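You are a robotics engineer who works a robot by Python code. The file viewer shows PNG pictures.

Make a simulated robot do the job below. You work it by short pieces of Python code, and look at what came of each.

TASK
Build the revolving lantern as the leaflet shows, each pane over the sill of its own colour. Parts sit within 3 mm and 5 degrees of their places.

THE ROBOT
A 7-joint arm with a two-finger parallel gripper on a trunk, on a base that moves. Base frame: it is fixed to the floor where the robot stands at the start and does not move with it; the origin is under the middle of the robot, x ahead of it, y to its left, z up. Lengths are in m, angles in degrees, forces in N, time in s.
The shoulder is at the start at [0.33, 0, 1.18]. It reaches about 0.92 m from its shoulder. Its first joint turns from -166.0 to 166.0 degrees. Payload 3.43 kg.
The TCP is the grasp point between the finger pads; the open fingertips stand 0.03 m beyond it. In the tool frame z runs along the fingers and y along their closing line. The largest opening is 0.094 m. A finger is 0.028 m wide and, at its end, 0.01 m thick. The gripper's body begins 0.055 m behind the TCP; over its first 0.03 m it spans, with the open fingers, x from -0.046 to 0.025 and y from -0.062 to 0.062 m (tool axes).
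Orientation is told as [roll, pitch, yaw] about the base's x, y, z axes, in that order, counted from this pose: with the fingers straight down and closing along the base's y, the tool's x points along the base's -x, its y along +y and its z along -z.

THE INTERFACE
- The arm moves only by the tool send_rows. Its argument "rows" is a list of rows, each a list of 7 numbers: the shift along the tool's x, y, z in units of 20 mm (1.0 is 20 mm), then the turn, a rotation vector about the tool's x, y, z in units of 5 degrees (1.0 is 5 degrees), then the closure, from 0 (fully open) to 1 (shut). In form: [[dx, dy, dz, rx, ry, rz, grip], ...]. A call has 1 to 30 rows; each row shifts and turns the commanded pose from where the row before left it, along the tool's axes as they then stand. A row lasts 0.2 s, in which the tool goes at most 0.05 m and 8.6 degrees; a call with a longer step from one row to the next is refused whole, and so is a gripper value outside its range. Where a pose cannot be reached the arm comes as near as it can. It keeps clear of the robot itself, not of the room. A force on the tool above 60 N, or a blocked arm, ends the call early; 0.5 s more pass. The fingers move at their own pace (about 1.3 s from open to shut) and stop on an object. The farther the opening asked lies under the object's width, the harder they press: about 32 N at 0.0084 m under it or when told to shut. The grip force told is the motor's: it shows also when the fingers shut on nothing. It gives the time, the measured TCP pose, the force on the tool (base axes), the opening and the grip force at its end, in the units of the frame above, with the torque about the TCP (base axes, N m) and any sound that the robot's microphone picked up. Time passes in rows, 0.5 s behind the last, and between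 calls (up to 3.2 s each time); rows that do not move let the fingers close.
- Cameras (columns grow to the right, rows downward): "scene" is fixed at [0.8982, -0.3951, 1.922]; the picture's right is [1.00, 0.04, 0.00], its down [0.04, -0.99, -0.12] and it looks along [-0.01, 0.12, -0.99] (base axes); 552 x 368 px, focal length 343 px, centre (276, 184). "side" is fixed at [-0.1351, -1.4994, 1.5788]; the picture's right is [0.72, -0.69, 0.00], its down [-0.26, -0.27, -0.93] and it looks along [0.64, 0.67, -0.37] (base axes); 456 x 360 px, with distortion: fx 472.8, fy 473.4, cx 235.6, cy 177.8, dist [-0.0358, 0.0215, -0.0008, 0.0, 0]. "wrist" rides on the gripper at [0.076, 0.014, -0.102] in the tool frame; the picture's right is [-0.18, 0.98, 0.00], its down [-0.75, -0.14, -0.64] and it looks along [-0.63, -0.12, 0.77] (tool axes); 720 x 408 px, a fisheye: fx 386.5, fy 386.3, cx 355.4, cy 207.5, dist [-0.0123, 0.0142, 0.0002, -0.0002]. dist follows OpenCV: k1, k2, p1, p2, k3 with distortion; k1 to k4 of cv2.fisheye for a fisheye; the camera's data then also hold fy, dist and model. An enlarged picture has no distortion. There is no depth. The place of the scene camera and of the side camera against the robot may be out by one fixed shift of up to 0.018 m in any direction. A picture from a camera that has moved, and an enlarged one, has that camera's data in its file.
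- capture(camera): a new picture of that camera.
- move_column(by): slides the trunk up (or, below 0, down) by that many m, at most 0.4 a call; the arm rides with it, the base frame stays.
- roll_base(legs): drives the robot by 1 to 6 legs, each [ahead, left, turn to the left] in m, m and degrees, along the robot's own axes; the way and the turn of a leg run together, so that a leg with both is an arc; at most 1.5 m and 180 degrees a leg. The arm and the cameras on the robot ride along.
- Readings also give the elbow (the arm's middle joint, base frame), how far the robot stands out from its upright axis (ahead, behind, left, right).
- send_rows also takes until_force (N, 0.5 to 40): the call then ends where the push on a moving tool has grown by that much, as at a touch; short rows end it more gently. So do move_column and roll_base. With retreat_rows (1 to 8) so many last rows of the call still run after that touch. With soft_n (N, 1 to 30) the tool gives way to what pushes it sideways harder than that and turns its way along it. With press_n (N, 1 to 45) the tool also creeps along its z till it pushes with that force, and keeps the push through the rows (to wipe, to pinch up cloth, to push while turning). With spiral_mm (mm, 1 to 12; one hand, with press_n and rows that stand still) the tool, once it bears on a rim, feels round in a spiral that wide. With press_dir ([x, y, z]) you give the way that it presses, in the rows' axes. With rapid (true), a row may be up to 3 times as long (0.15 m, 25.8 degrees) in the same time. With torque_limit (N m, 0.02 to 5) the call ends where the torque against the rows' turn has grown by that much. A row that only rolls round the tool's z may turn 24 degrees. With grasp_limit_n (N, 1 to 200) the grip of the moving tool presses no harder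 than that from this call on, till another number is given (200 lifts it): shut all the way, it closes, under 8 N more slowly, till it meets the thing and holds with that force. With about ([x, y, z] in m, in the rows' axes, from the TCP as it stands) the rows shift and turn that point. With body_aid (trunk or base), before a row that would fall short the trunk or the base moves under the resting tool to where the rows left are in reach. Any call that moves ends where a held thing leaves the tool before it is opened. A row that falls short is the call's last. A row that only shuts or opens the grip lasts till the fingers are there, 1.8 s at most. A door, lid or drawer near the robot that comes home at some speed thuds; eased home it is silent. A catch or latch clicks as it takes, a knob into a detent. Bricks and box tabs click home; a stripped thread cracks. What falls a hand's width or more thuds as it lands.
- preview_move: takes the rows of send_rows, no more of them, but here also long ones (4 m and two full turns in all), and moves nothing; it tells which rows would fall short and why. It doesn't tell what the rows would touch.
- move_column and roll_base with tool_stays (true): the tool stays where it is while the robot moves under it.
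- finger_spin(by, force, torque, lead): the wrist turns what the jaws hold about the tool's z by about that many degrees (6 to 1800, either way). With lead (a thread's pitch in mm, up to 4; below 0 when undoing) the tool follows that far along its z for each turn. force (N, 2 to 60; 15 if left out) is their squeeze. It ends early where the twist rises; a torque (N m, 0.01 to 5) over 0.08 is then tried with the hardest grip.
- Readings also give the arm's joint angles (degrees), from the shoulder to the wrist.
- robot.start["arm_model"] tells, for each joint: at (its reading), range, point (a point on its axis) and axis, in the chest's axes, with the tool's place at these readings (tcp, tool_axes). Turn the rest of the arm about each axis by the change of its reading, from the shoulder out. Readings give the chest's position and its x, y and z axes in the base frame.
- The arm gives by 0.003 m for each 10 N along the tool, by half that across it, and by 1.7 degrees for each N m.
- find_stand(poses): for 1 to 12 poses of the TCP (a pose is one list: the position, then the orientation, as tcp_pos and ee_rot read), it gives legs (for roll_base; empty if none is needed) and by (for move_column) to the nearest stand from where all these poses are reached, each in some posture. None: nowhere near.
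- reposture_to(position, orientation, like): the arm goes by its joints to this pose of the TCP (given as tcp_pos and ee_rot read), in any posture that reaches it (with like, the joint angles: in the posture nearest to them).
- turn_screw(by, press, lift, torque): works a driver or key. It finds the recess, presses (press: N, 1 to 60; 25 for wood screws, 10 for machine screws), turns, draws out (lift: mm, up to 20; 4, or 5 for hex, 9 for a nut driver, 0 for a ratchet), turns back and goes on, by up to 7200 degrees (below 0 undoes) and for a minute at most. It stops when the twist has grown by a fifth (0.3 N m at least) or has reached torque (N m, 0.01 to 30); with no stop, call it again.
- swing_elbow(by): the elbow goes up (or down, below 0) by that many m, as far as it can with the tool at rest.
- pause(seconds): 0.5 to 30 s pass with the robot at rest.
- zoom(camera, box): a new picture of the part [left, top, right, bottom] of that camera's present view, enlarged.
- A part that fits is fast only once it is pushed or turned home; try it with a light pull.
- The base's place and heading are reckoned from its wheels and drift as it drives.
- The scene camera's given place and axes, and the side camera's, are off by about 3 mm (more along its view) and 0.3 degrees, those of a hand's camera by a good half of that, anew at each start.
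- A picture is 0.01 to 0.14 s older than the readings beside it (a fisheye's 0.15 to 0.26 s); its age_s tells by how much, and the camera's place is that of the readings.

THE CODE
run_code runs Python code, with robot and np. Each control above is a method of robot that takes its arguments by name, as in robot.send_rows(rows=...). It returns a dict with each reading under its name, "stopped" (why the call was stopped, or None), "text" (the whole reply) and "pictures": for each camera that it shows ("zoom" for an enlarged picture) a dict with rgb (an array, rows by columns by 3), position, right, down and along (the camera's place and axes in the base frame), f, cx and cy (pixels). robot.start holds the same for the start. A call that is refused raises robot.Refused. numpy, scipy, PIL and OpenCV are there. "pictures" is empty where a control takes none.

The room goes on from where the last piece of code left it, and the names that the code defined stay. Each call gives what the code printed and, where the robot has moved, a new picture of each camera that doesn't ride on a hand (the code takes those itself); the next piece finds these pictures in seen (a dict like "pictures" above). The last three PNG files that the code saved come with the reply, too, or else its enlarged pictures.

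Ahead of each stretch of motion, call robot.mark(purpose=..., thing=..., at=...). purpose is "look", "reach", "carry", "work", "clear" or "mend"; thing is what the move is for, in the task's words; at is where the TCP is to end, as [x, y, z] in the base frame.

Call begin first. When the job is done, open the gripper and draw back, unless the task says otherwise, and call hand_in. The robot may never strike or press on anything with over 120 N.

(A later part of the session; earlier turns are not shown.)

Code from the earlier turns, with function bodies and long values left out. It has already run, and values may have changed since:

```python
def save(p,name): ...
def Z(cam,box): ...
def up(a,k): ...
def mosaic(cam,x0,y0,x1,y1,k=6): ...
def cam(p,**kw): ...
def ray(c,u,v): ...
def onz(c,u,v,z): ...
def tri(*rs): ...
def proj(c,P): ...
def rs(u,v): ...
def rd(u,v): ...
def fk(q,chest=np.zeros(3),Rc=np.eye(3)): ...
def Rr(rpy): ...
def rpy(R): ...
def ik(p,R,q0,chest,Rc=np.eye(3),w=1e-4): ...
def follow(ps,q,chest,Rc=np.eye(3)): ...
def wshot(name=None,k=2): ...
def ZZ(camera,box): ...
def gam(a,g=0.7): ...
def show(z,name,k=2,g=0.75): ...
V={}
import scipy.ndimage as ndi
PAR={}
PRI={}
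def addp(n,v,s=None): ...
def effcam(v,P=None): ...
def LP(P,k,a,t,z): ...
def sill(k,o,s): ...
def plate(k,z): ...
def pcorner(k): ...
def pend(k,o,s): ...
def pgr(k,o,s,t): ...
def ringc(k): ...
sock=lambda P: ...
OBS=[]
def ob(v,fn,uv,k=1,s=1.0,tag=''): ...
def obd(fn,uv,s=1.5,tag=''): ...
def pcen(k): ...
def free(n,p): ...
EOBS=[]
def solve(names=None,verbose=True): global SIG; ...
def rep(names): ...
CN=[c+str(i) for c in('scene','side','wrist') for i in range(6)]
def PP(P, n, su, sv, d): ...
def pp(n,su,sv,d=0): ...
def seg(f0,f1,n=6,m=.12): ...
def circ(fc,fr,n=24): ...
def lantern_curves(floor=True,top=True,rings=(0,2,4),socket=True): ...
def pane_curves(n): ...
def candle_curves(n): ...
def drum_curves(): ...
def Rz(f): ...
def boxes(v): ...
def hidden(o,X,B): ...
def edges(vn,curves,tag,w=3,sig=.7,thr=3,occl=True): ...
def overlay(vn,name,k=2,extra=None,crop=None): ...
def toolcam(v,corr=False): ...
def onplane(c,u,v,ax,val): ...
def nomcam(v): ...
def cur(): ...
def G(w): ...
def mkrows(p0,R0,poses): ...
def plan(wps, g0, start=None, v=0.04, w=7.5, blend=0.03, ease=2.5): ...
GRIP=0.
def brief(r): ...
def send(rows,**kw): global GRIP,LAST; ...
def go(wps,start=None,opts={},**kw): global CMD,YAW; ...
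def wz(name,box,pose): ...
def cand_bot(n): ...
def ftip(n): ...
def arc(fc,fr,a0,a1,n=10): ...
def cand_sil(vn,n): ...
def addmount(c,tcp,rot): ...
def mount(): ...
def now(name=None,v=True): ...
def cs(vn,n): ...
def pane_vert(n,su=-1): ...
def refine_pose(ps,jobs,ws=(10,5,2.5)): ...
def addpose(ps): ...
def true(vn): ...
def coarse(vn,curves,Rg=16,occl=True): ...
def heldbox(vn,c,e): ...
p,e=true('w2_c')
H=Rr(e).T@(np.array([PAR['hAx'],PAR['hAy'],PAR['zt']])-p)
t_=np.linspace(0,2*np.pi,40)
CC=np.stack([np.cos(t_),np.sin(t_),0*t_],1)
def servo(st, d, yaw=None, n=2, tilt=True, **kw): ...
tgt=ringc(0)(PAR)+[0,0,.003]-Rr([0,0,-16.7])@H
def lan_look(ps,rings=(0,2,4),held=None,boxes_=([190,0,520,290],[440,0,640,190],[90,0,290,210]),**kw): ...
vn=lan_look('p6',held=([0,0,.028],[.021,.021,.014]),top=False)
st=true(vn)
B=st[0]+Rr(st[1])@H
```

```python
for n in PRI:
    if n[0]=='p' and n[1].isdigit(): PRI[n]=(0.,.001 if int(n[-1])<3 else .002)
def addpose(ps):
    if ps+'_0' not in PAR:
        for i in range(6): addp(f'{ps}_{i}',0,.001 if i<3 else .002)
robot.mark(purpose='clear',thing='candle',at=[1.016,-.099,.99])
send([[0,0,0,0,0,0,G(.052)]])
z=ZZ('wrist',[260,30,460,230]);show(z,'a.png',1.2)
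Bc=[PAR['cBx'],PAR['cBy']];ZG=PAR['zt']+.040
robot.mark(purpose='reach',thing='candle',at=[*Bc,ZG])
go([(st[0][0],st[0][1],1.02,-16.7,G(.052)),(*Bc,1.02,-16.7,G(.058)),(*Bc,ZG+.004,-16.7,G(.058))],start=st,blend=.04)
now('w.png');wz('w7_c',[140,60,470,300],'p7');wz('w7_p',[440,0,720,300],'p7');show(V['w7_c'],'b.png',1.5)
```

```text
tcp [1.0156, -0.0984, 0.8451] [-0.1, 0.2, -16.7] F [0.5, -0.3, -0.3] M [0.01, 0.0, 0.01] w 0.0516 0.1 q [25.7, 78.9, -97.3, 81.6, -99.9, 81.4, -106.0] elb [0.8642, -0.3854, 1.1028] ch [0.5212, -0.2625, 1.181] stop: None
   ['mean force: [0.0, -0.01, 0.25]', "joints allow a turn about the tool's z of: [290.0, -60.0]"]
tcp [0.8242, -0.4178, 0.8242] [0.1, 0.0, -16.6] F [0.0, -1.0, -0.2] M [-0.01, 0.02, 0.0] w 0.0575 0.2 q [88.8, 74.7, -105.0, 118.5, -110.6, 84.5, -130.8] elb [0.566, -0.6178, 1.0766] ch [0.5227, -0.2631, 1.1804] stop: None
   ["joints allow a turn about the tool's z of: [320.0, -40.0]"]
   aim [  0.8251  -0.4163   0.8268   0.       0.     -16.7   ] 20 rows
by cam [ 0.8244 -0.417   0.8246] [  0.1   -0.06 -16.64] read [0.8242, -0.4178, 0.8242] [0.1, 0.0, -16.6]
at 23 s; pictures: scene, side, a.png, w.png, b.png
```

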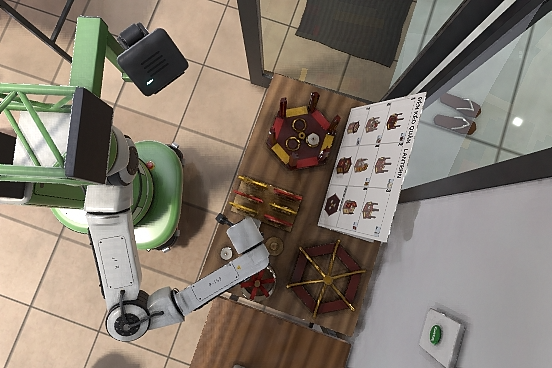

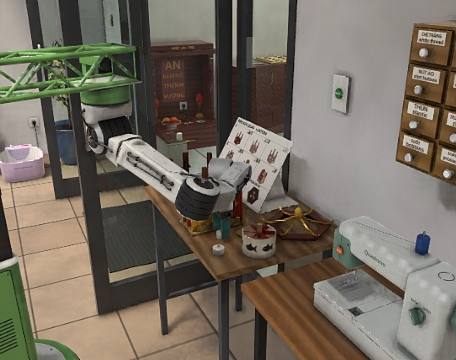

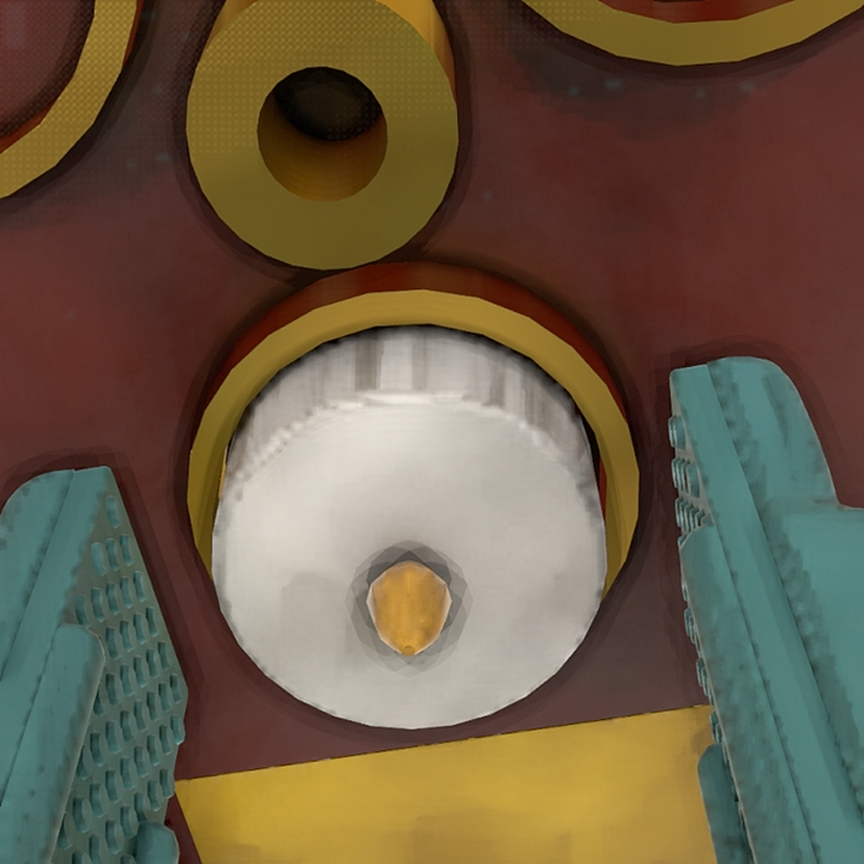

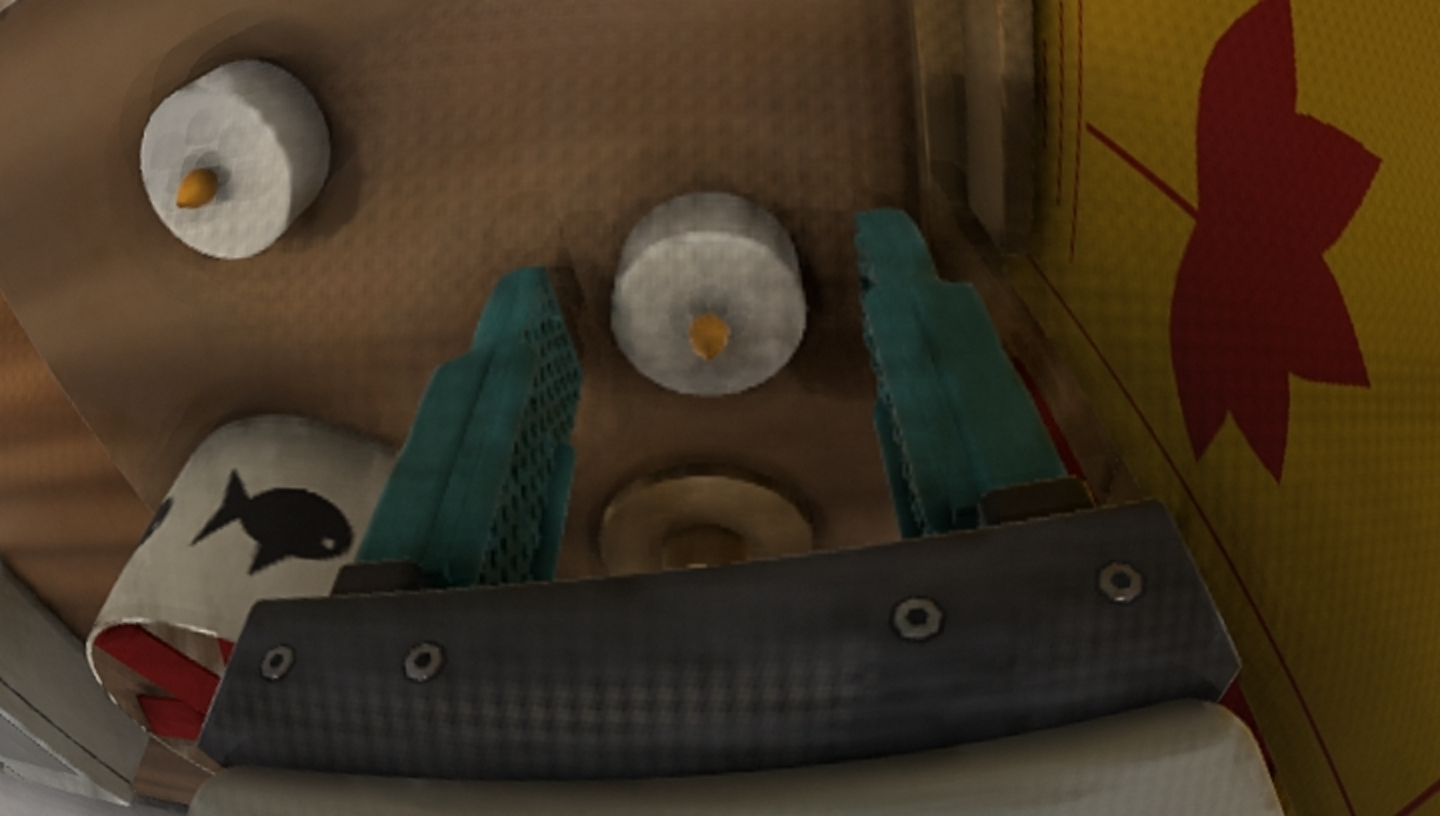

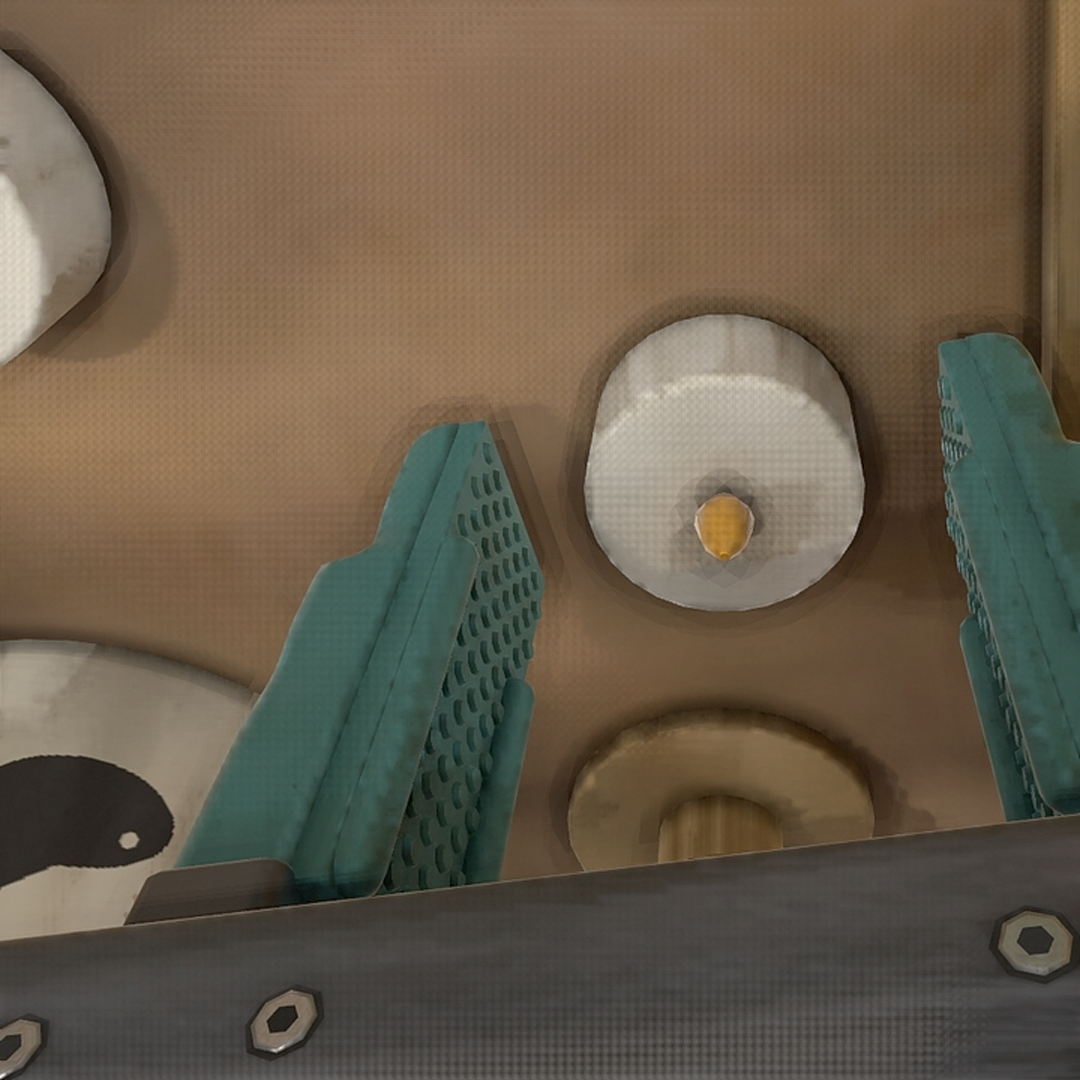

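```python
wz('w7_cc',[40,0,200,150],'p7')
def fit_cand(ps,pairs):
    coarse(pairs[0][0],cand_sil(*pairs[0]),occl=False)
    refine_pose(ps,[(v,(lambda v,n:lambda:cand_sil(v,n))(v,n),'c'+n,dict(sig=1,occl=False)) for v,n in pairs],ws=(8,4,3))
fit_cand('p7',[('w7_c','B'),('w7_cc','C')])
st=true('w7_c');H=Rr(st[1]).T@(np.array([PAR['cBx'],PAR['cBy'],PAR['zt']])-st[0]);print(st,H)
overlay('w7_cc','b.png',1)
```

```text
coarse (-4, 1) 20
rms 0.4025987200862734
p7 [ 0.0007  0.0001 -0.0014  0.0004  0.0006 -0.0004]
(array([ 0.824 , -0.416 ,  0.8257]), array([  0.1101,  -0.0346, -16.6027])) [-0.0011 -0.0001  0.0429]
at 23 s; pictures: b.png
```

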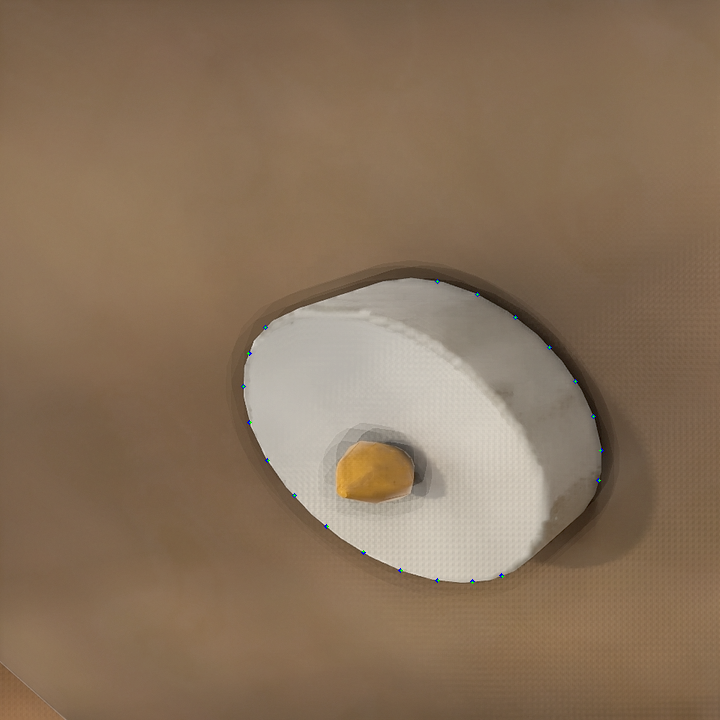

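```python
rows=mkrows(st[0],Rr(st[1]),[(st[0]+[.0005,-.0002,-.0025],Rr(st[1]),GRIP)])+[[0,0,0,0,0,0,G(.029)]]
send(rows);now()
def fit_held_candle(vn):
    # held candle in the tool frame, from its outline alone
    v=V[vn];mp,mR=mount();c=dict(v['cam']);c['position']=mp;c['right'],c['down'],c['along']=mR.T
    V['T']=dict(cam=c,rgb=v['rgb'],camera='wrist')
    for n,x in zip('xyz',(0,0,.0405)): addp('H'+n,x,.005)
    hh=PAR['cz']-PAR['zt']
    cv=[arc(lambda P:np.array([P['Hx'],P['Hy'],P['Hz']-hh]),lambda P:P['cR'],135,225,12),arc(lambda P:np.array([P['Hx'],P['Hy'],P['Hz']]),lambda P:P['cR'],-58,62,14)]
    kO,kE=OBS[:],EOBS[:];OBS[:]=[];EOBS[:]=[]
    for w_ in(12,6,3): edges('T',cv,'H',w=w_,sig=1,occl=False);solve(['Hx','Hy','Hz'],verbose=w_==3)
    overlay('T','h.png',1.2);OBS[:],EOBS[:]=kO,kE
    return np.array([PAR.pop('H'+n) for n in 'xyz'])
print('check on first',fit_held_candle('w2_c'))
wz('w8_c',[270,60,440,230],'p8');H=fit_held_candle('w8_c');print(H)
st=(st[0]+[.0005,-.0002,-.0025],st[1])
T=ringc(2)(PAR);tgt=T+[0,0,.009]-Rr([0,0,-76.6])@H;print(tgt)
robot.mark(purpose='carry',thing='candle',at=[tgt[0],tgt[1],.843])
g=GRIP
go([(st[0][0],st[0][1],1.015,-16.7,g),(tgt[0],tgt[1],1.025,-76.6,g),(*tgt,-76.6,g)],start=st,blend=[.04,.03],ease=3)
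now('w.png');vn=lan_look('p9',held=([0,0,.028],[.021,.021,.014]),top=False,rings=(2,4))
st=true(vn);print(st);B=st[0]+Rr(st[1])@H;print('d',ringc(2)(PAR)-B)
overlay(vn,'a.png',1.5,extra=np.vstack([B+CC*PAR['cR']]))
```

```text
tcp [0.8238, -0.4167, 0.822] [0.1, 0.0, -16.6] F [0.3, -0.9, 0.1] M [0.03, 0.02, 0.01] w 0.0356 21.8 q [88.8, 74.6, -105.2, 118.3, -110.7, 84.4, -130.9] elb [0.5634, -0.6168, 1.0733] ch [0.5227, -0.2631, 1.1804] stop: None
   ["joints allow a turn about the tool's z of: [320.0, -40.0]"]
by cam [ 0.8241 -0.4174  0.8221] [  0.14   0.02 -16.68] read [0.8238, -0.4167, 0.822] [0.1, 0.0, -16.6]
rms 0.19840499081625537
check on first [0.0015 0.0005 0.0408]
rms 0.3616607892057109
[-0.0004  0.0005  0.0391]
[ 0.9677 -0.0483  0.856 ]
tcp [0.968, -0.048, 0.8556] [0.1, 0.2, -76.5] F [-0.7, 0.7, -0.7] M [-0.04, 0.0, 0.0] w 0.0356 22.0 q [21.0, 81.9, -100.1, 88.5, -97.9, 79.5, -34.8] elb [0.8765, -0.361, 1.1258] ch [0.5219, -0.2641, 1.1821] stop: None
   ["joints allow a turn about the tool's z of: [210.0, -130.0]"]
   aim [  0.9677  -0.0483   0.856    0.       0.     -76.6   ] 21 rows
by cam [ 0.9697 -0.0486  0.8552] [  0.05   0.2  -76.45] read [0.968, -0.048, 0.8556] [0.1, 0.2, -76.5]
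coarse (13, -10) 37
rms 0.6360381656654438
p9 [-0.0033  0.0026 -0.0018 -0.0014 -0.0001  0.0002]
(array([ 0.9665, -0.0497,  0.8583]), array([  0.0415,   0.1198, -76.4679]))
d [ 0.0013  0.0014 -0.0114]
at 29 s; pictures: scene, side, h.png, w.png, a.png
```

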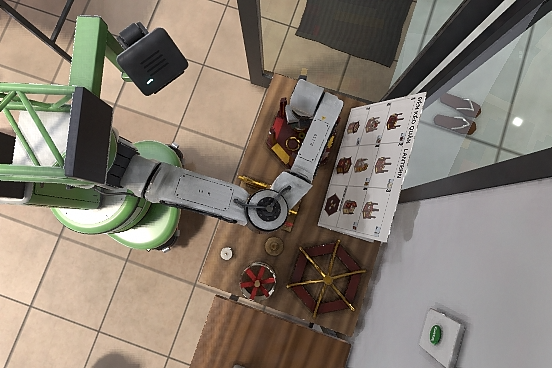

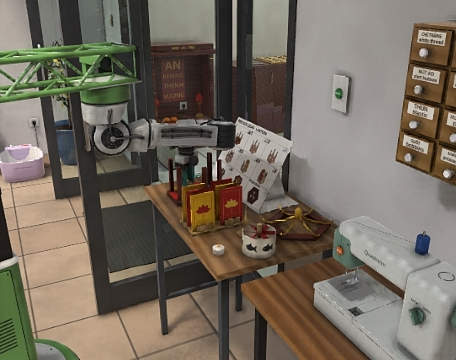

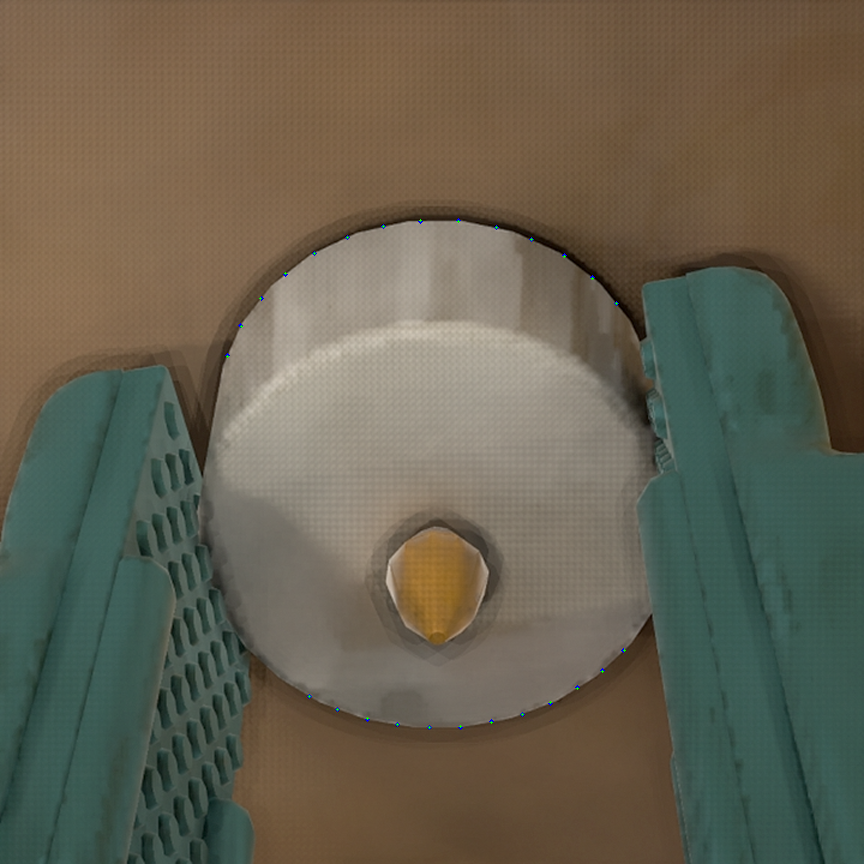

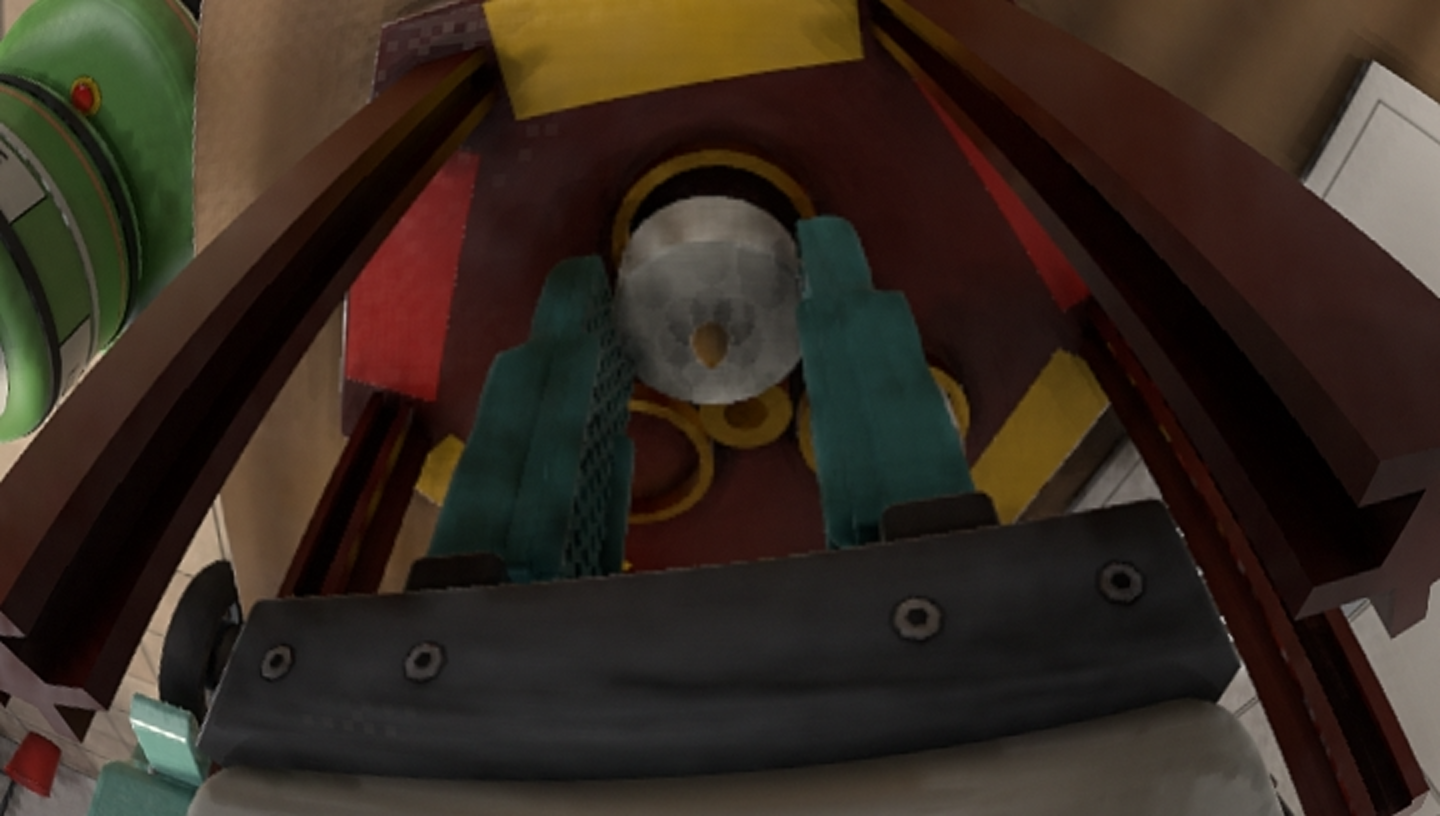

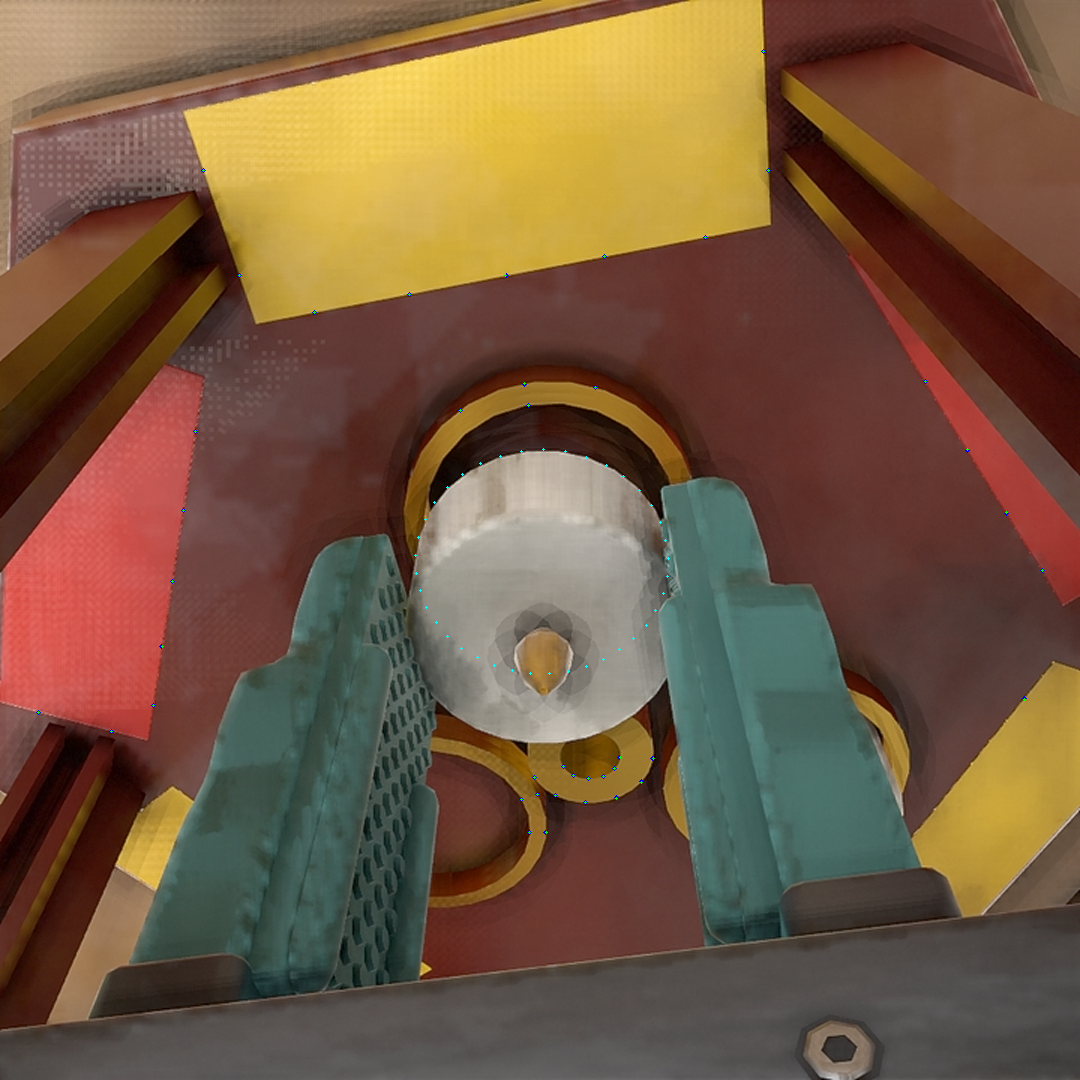

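```python
def place_candle(k,vn,st,H,ps,rings):
    B=st[0]+Rr(st[1])@H;d=ringc(k)(PAR)+[0,0,.0025]-B;print('move',d)
    servo(st,d,n=3,tilt=False);now()
    vn=lan_look(ps,held=([0,0,.028],[.021,.021,.014]),top=False,rings=rings)
    st=true(vn);B=st[0]+Rr(st[1])@H;d=ringc(k)(PAR)-B;print(st,'left',d)
    if np.hypot(*d[:2])>.0011: return st,False
    servo(st,[d[0],d[1],d[2]-.0085],n=5,tilt=False,until_force=4);now()
    vn=lan_look(ps+'b',held=([0,0,.028],[.021,.021,.014]),top=False,rings=rings)
    st=true(vn);B=st[0]+Rr(st[1])@H;print('end',ringc(k)(PAR)-B);overlay(vn,'a.png',1.5);return st,True
wz('w9_c',[270,60,440,230],'p9');H=fit_held_candle('w9_c');print(H)
st,okk=place_candle(2,vn,st,H,'p10',(2,4))
```

```text
rms 0.3159606176123881
[-0.0005  0.0006  0.0391]
move [ 0.0011  0.0015 -0.0089]
tcp [0.9687, -0.0479, 0.8474] [0.1, 0.2, -76.5] F [0.3, -0.2, 0.5] M [0.0, 0.0, -0.06] w 0.0356 22.5 q [20.6, 81.3, -100.6, 87.7, -98.4, 78.9, -35.0] elb [0.8778, -0.3577, 1.1171] ch [0.5218, -0.2641, 1.1821] stop: None
   ["joints allow a turn about the tool's z of: [210.0, -130.0]"]
by cam [ 0.9703 -0.048   0.8468] [  0.15   0.15 -76.36] read [0.9687, -0.0479, 0.8474] [0.1, 0.2, -76.5]
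coarse (9, -1) 44
rms 0.42358569310666905
p10 [-0.0019  0.0003 -0.      0.0001 -0.0015  0.0012]
(array([ 0.9682, -0.0483,  0.847 ]), array([  0.1274,   0.157 , -76.4677])) left [-0.0007 -0.0001 -0.    ]
tcp [0.9682, -0.0451, 0.8416] [0.1, 0.2, -76.5] F [-0.4, 0.2, 1.0] M [-0.02, 0.03, -0.01] w 0.0356 22.7 q [20.5, 80.9, -101.0, 87.5, -98.8, 78.6, -35.0] elb [0.8733, -0.358, 1.1175] ch [0.5218, -0.2641, 1.1821] stop: stopped in row 5: the force on the tool changed by as much as was asked; the commanded pose now lies on the row's line, as far along as the tool got
   ["joints allow a turn about the tool's z of: [210.0, -130.0]", "stopped in row 5: the force on the tool changed by as much as was asked; the commanded pose now lies on the row's line, as far along as the tool got"]
by cam [ 0.9681 -0.0475  0.8411] [  0.04   0.18 -76.54] read [0.9682, -0.0451, 0.8416] [0.1, 0.2, -76.5]
coarse (3, -2) 35
rms 0.34809681807109266
p10b [-0.0009  0.0004 -0.0003 -0.      0.0008 -0.0003]
end [ 0.0003 -0.0006  0.0053]
at 32 s; pictures: scene, side, h.png, a.png
```

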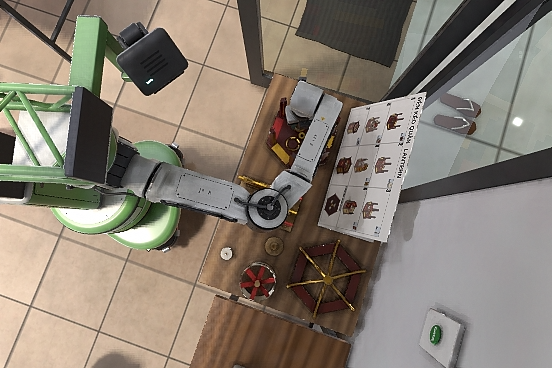

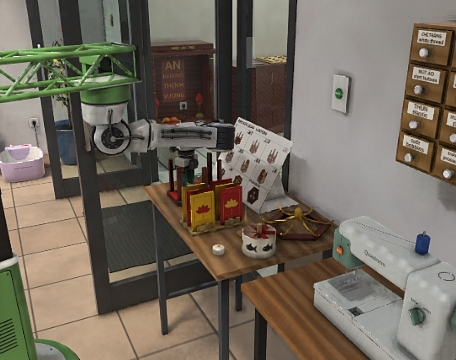

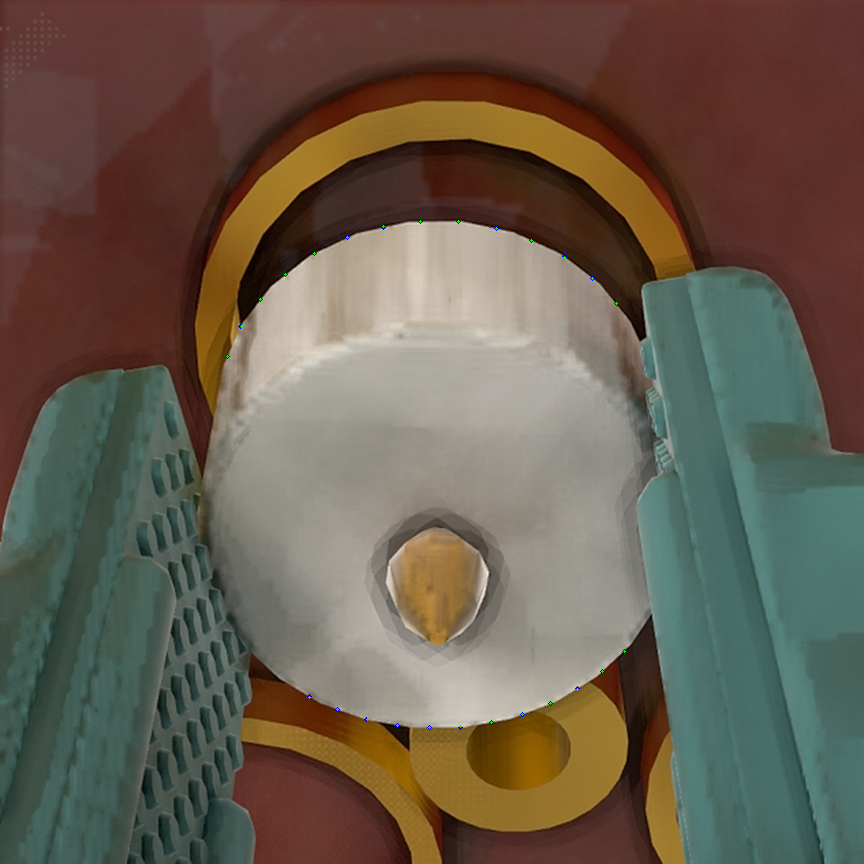

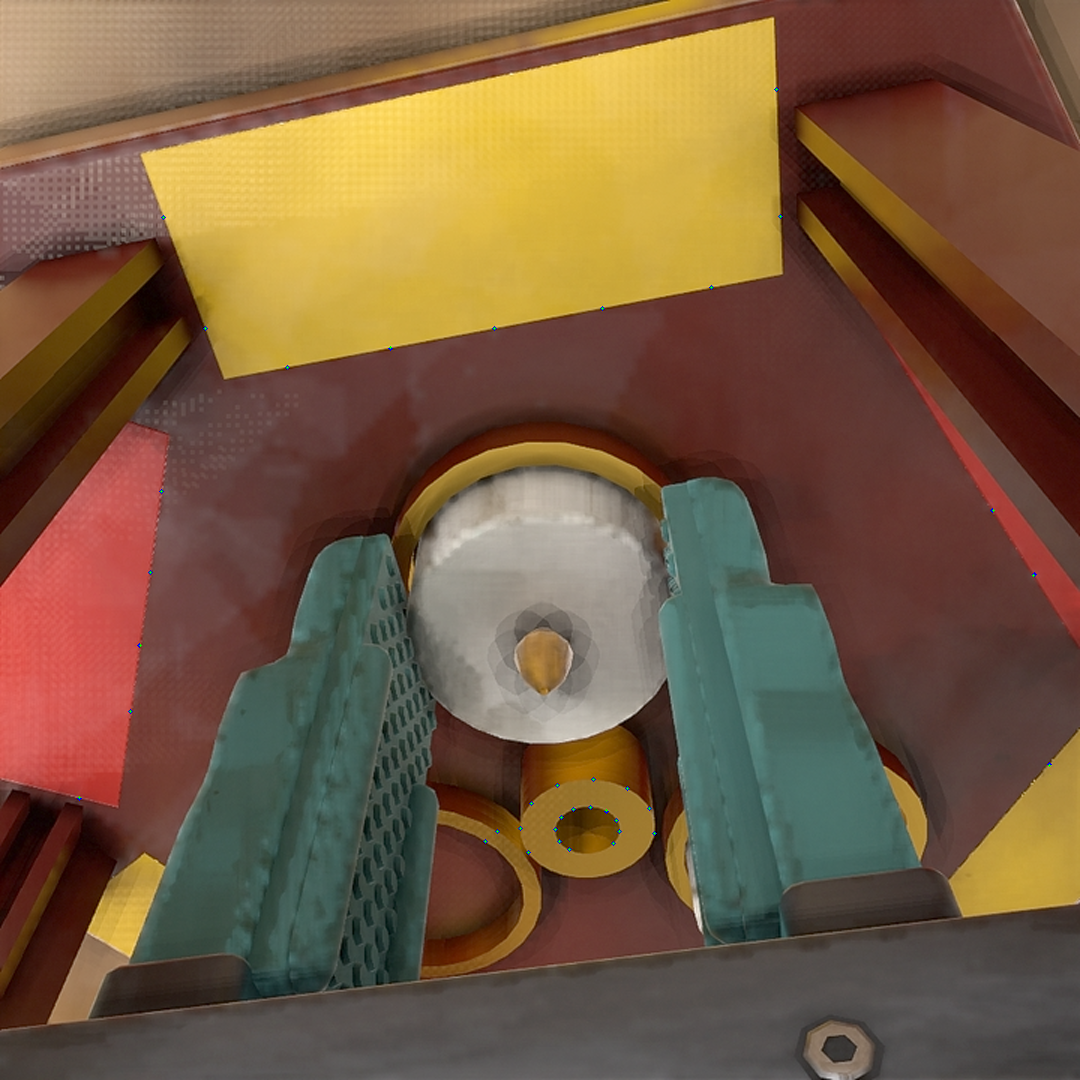

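```python
c=effcam(V['w9_c']);print(V['w9_c']['cam']['position'],V['p9v0']['cam']['position'])
overlay('w9_c','b.png',1.2,extra=np.vstack([g(PAR)[0] for g in lantern_curves(top=False)]))
robot.mark(purpose='clear',thing='candle',at=[st[0][0],st[0][1],.99])
send([[0,0,0,0,0,0,G(.052)]])
z=ZZ('wrist',[260,30,460,230]);show(z,'a.png',1.2)
Cc=[PAR['cCx'],PAR['cCy']]
robot.mark(purpose='reach',thing='candle',at=[*Cc,ZG])
go([(st[0][0],st[0][1],1.02,-76.5,G(.052)),(*Cc,1.02,-106.6,G(.058)),(*Cc,ZG+.004,-106.6,G(.058))],start=st,blend=.04)
now('w.png')
```

```text
[0.9656 0.0285 0.9571] [0.9656 0.0285 0.9571]
tcp [0.9685, -0.0451, 0.8411] [0.1, 0.2, -76.5] F [0.7, 1.1, 0.1] M [0.02, -0.02, 0.04] w 0.0515 0.0 q [20.5, 80.9, -101.0, 87.4, -98.8, 78.5, -35.0] elb [0.8733, -0.358, 1.1175] ch [0.5218, -0.2641, 1.1821] stop: None
   ['mean force: [-0.61, 0.13, 0.46]', "joints allow a turn about the tool's z of: [210.0, -130.0]"]
tcp [0.7462, -0.4845, 0.8263] [0.0, 0.1, -106.6] F [0.3, 0.3, 0.7] M [0.06, -0.02, 0.0] w 0.0575 0.0 q [107.6, 76.2, -107.2, 122.5, -111.0, 83.3, -55.1] elb [0.4452, -0.6127, 1.0828] ch [0.5217, -0.2643, 1.1818] stop: None
   ["joints allow a turn about the tool's z of: [240.0, -120.0]"]
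   aim [   0.7481   -0.4861    0.8268    0.        0.     -106.6   ] 23 rows
by cam [ 0.7468 -0.4856  0.8263] [  -0.02    0.04 -106.7 ] read [0.7462, -0.4845, 0.8263] [0.0, 0.1, -106.6]
at 38 s; pictures: scene, side, b.png, a.png, w.png
```

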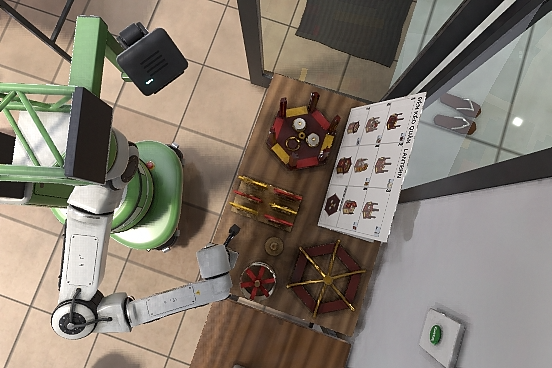

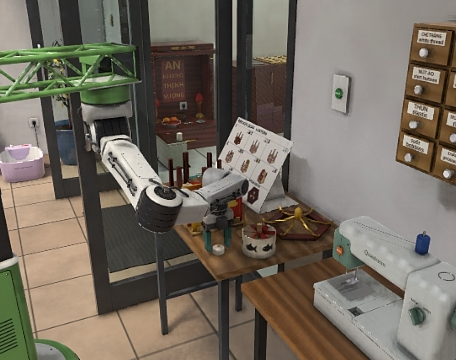

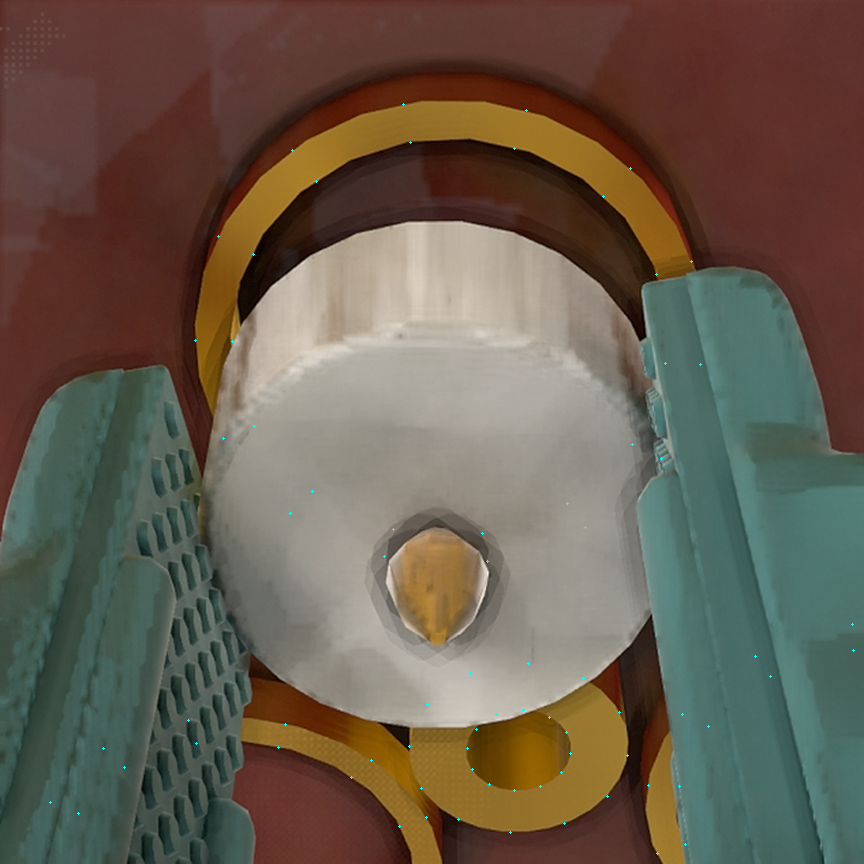

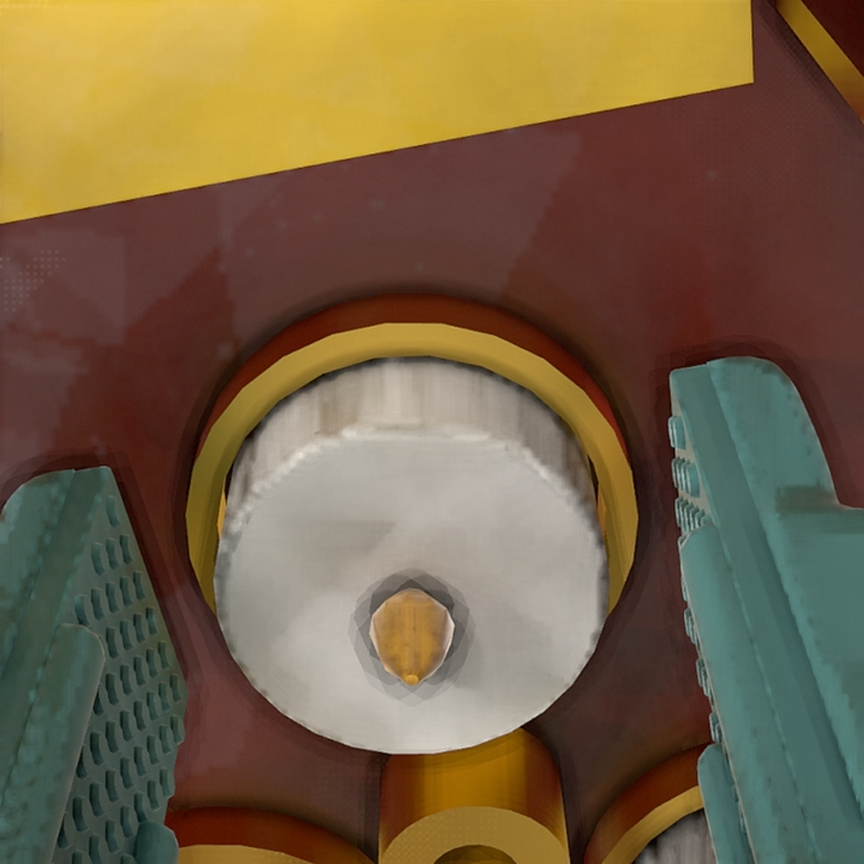

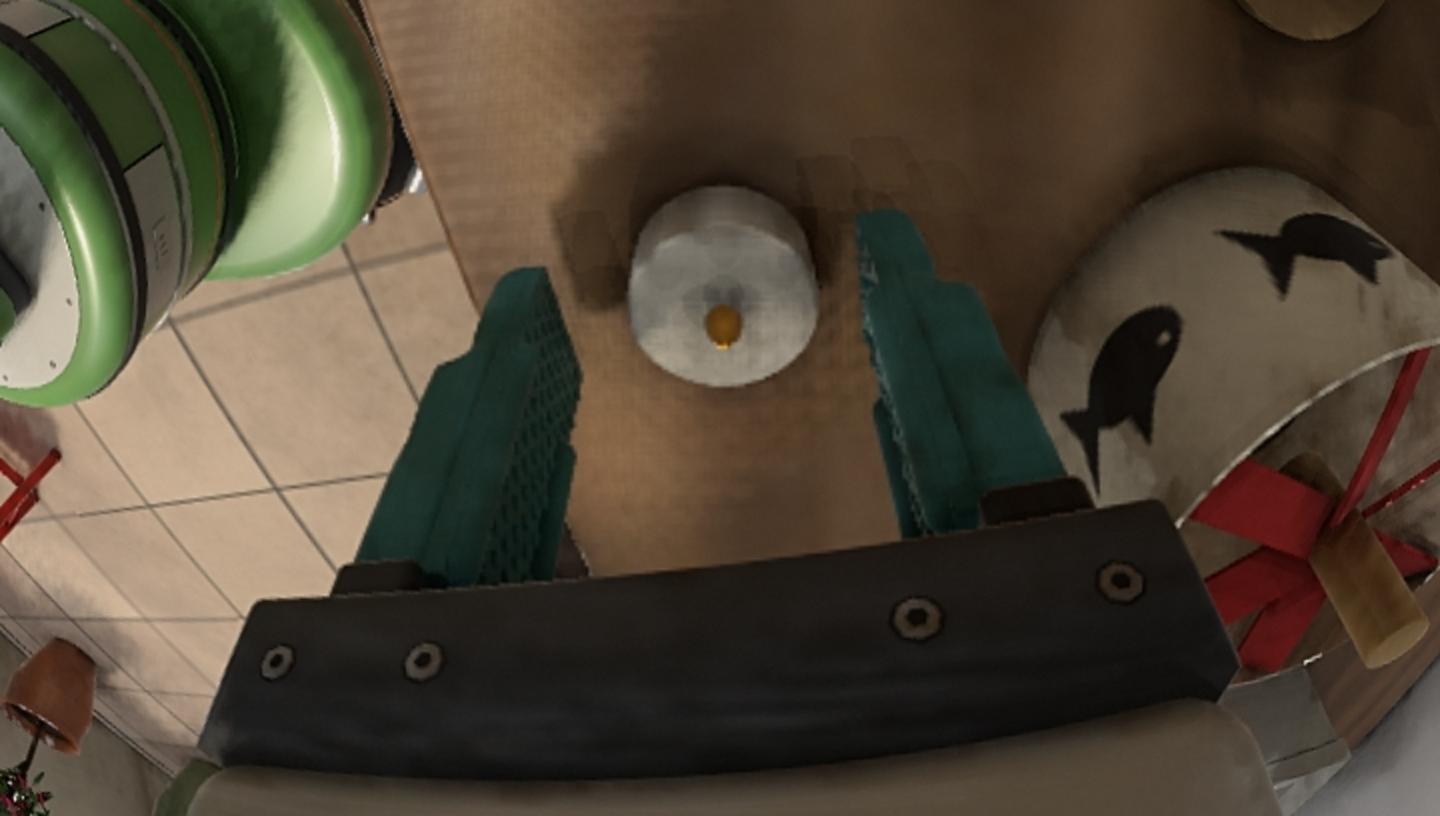

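```python
wz('w11_c',[270,60,450,230],'p11');wz('w11_d',[500,70,720,370],'p11')
Hc=fit_held_candle('w11_c');print(Hc)
fit_cand('p11',[('w11_c','C')]);st=true('w11_c');print(st,Rr(st[1]).T@(np.array([*Cc,PAR['zt']])-st[0]))
overlay('w11_d','b.png',1.5,extra=np.vstack([g(PAR)[0] for g in drum_curves()]))
d=Rr(st[1])@(Hc-[0,.0005,.040]);print(d)
send(mkrows(st[0],Rr(st[1]),[(st[0]+d,Rr(st[1]),GRIP)])+[[0,0,0,0,0,0,G(.029)]]);now()
wz('w12_c',[270,60,440,230],'p12');H=fit_held_candle('w12_c');print(H)
st=(st[0]+d,st[1])
T=ringc(4)(PAR);tgt=T+[0,0,.009]-Rr([0,0,-136.6])@H;print(tgt)
robot.mark(purpose='carry',thing='candle',at=[tgt[0],tgt[1],.843])
g=GRIP
go([(st[0][0],st[0][1],1.015,-106.6,g),(tgt[0],tgt[1],1.025,-136.6,g),(*tgt,-136.6,g)],start=st,blend=[.04,.03],ease=3)
now();vn=lan_look('p13',held=([0,0,.028],[.021,.021,.014]),top=False,rings=(4,))
st=true(vn);print(st);B=st[0]+Rr(st[1])@H;print('d',ringc(4)(PAR)-B)
overlay(vn,'a.png',1.5,extra=np.vstack([B+CC*PAR['cR']]))
```

```text
rms 1.7042721741506068
[-0.0006  0.0013  0.0429]
coarse (14, -3) 20
rms 0.7382499422425534
p11 [-0.0017  0.0005 -0.0027  0.0002 -0.0011 -0.0002]
(array([ 0.7458, -0.4835,  0.8287]), array([  -0.0813,    0.0567, -106.7351])) [-0.0018  0.003   0.0458]
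[ 0.0006 -0.0008 -0.0029]
tcp [0.7493, -0.4857, 0.8243] [0.0, 0.1, -106.6] F [-0.4, -0.7, 1.2] M [0.03, 0.0, -0.02] w 0.0354 22.3 q [107.5, 76.1, -107.4, 122.1, -111.1, 83.1, -55.3] elb [0.4488, -0.6134, 1.0834] ch [0.5216, -0.2643, 1.1819] stop: None
   ["joints allow a turn about the tool's z of: [240.0, -120.0]"]
by cam [ 0.7494 -0.4853  0.8248] [   0.03    0.05 -106.69] read [0.7493, -0.4857, 0.8243] [0.0, 0.1, -106.6]
rms 0.36074649853738827
[-0.0006  0.0007  0.0419]
[ 0.9484 -0.1139  0.8588]
tcp [0.9498, -0.1155, 0.858] [0.2, -0.3, -136.5] F [-0.1, 0.0, -0.4] M [0.01, 0.03, 0.01] w 0.0354 22.7 q [31.2, 84.1, -102.6, 97.9, -97.8, 78.7, 24.5] elb [0.8533, -0.424, 1.1335] ch [0.5221, -0.2627, 1.1799] stop: None
   ["joints allow a turn about the tool's z of: [150.0, -190.0]"]
   aim [   0.9484   -0.1139    0.8588    0.        0.     -136.6   ] 22 rows
by cam [ 0.9503 -0.1158  0.8566] [   0.21   -0.23 -136.46] read [0.9498, -0.1155, 0.858] [0.2, -0.3, -136.5]
coarse (9, -15) 36
rms 0.6900899914559349
p13 [-0.0016  0.0039 -0.0017  0.0012  0.0006 -0.0008]
(array([ 0.9479, -0.1155,  0.8603]), array([   0.2146,   -0.1629, -136.4002]))
d [ 0.0005  0.0018 -0.0105]
at 44 s; pictures: scene, side, b.png, h.png, a.png
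```

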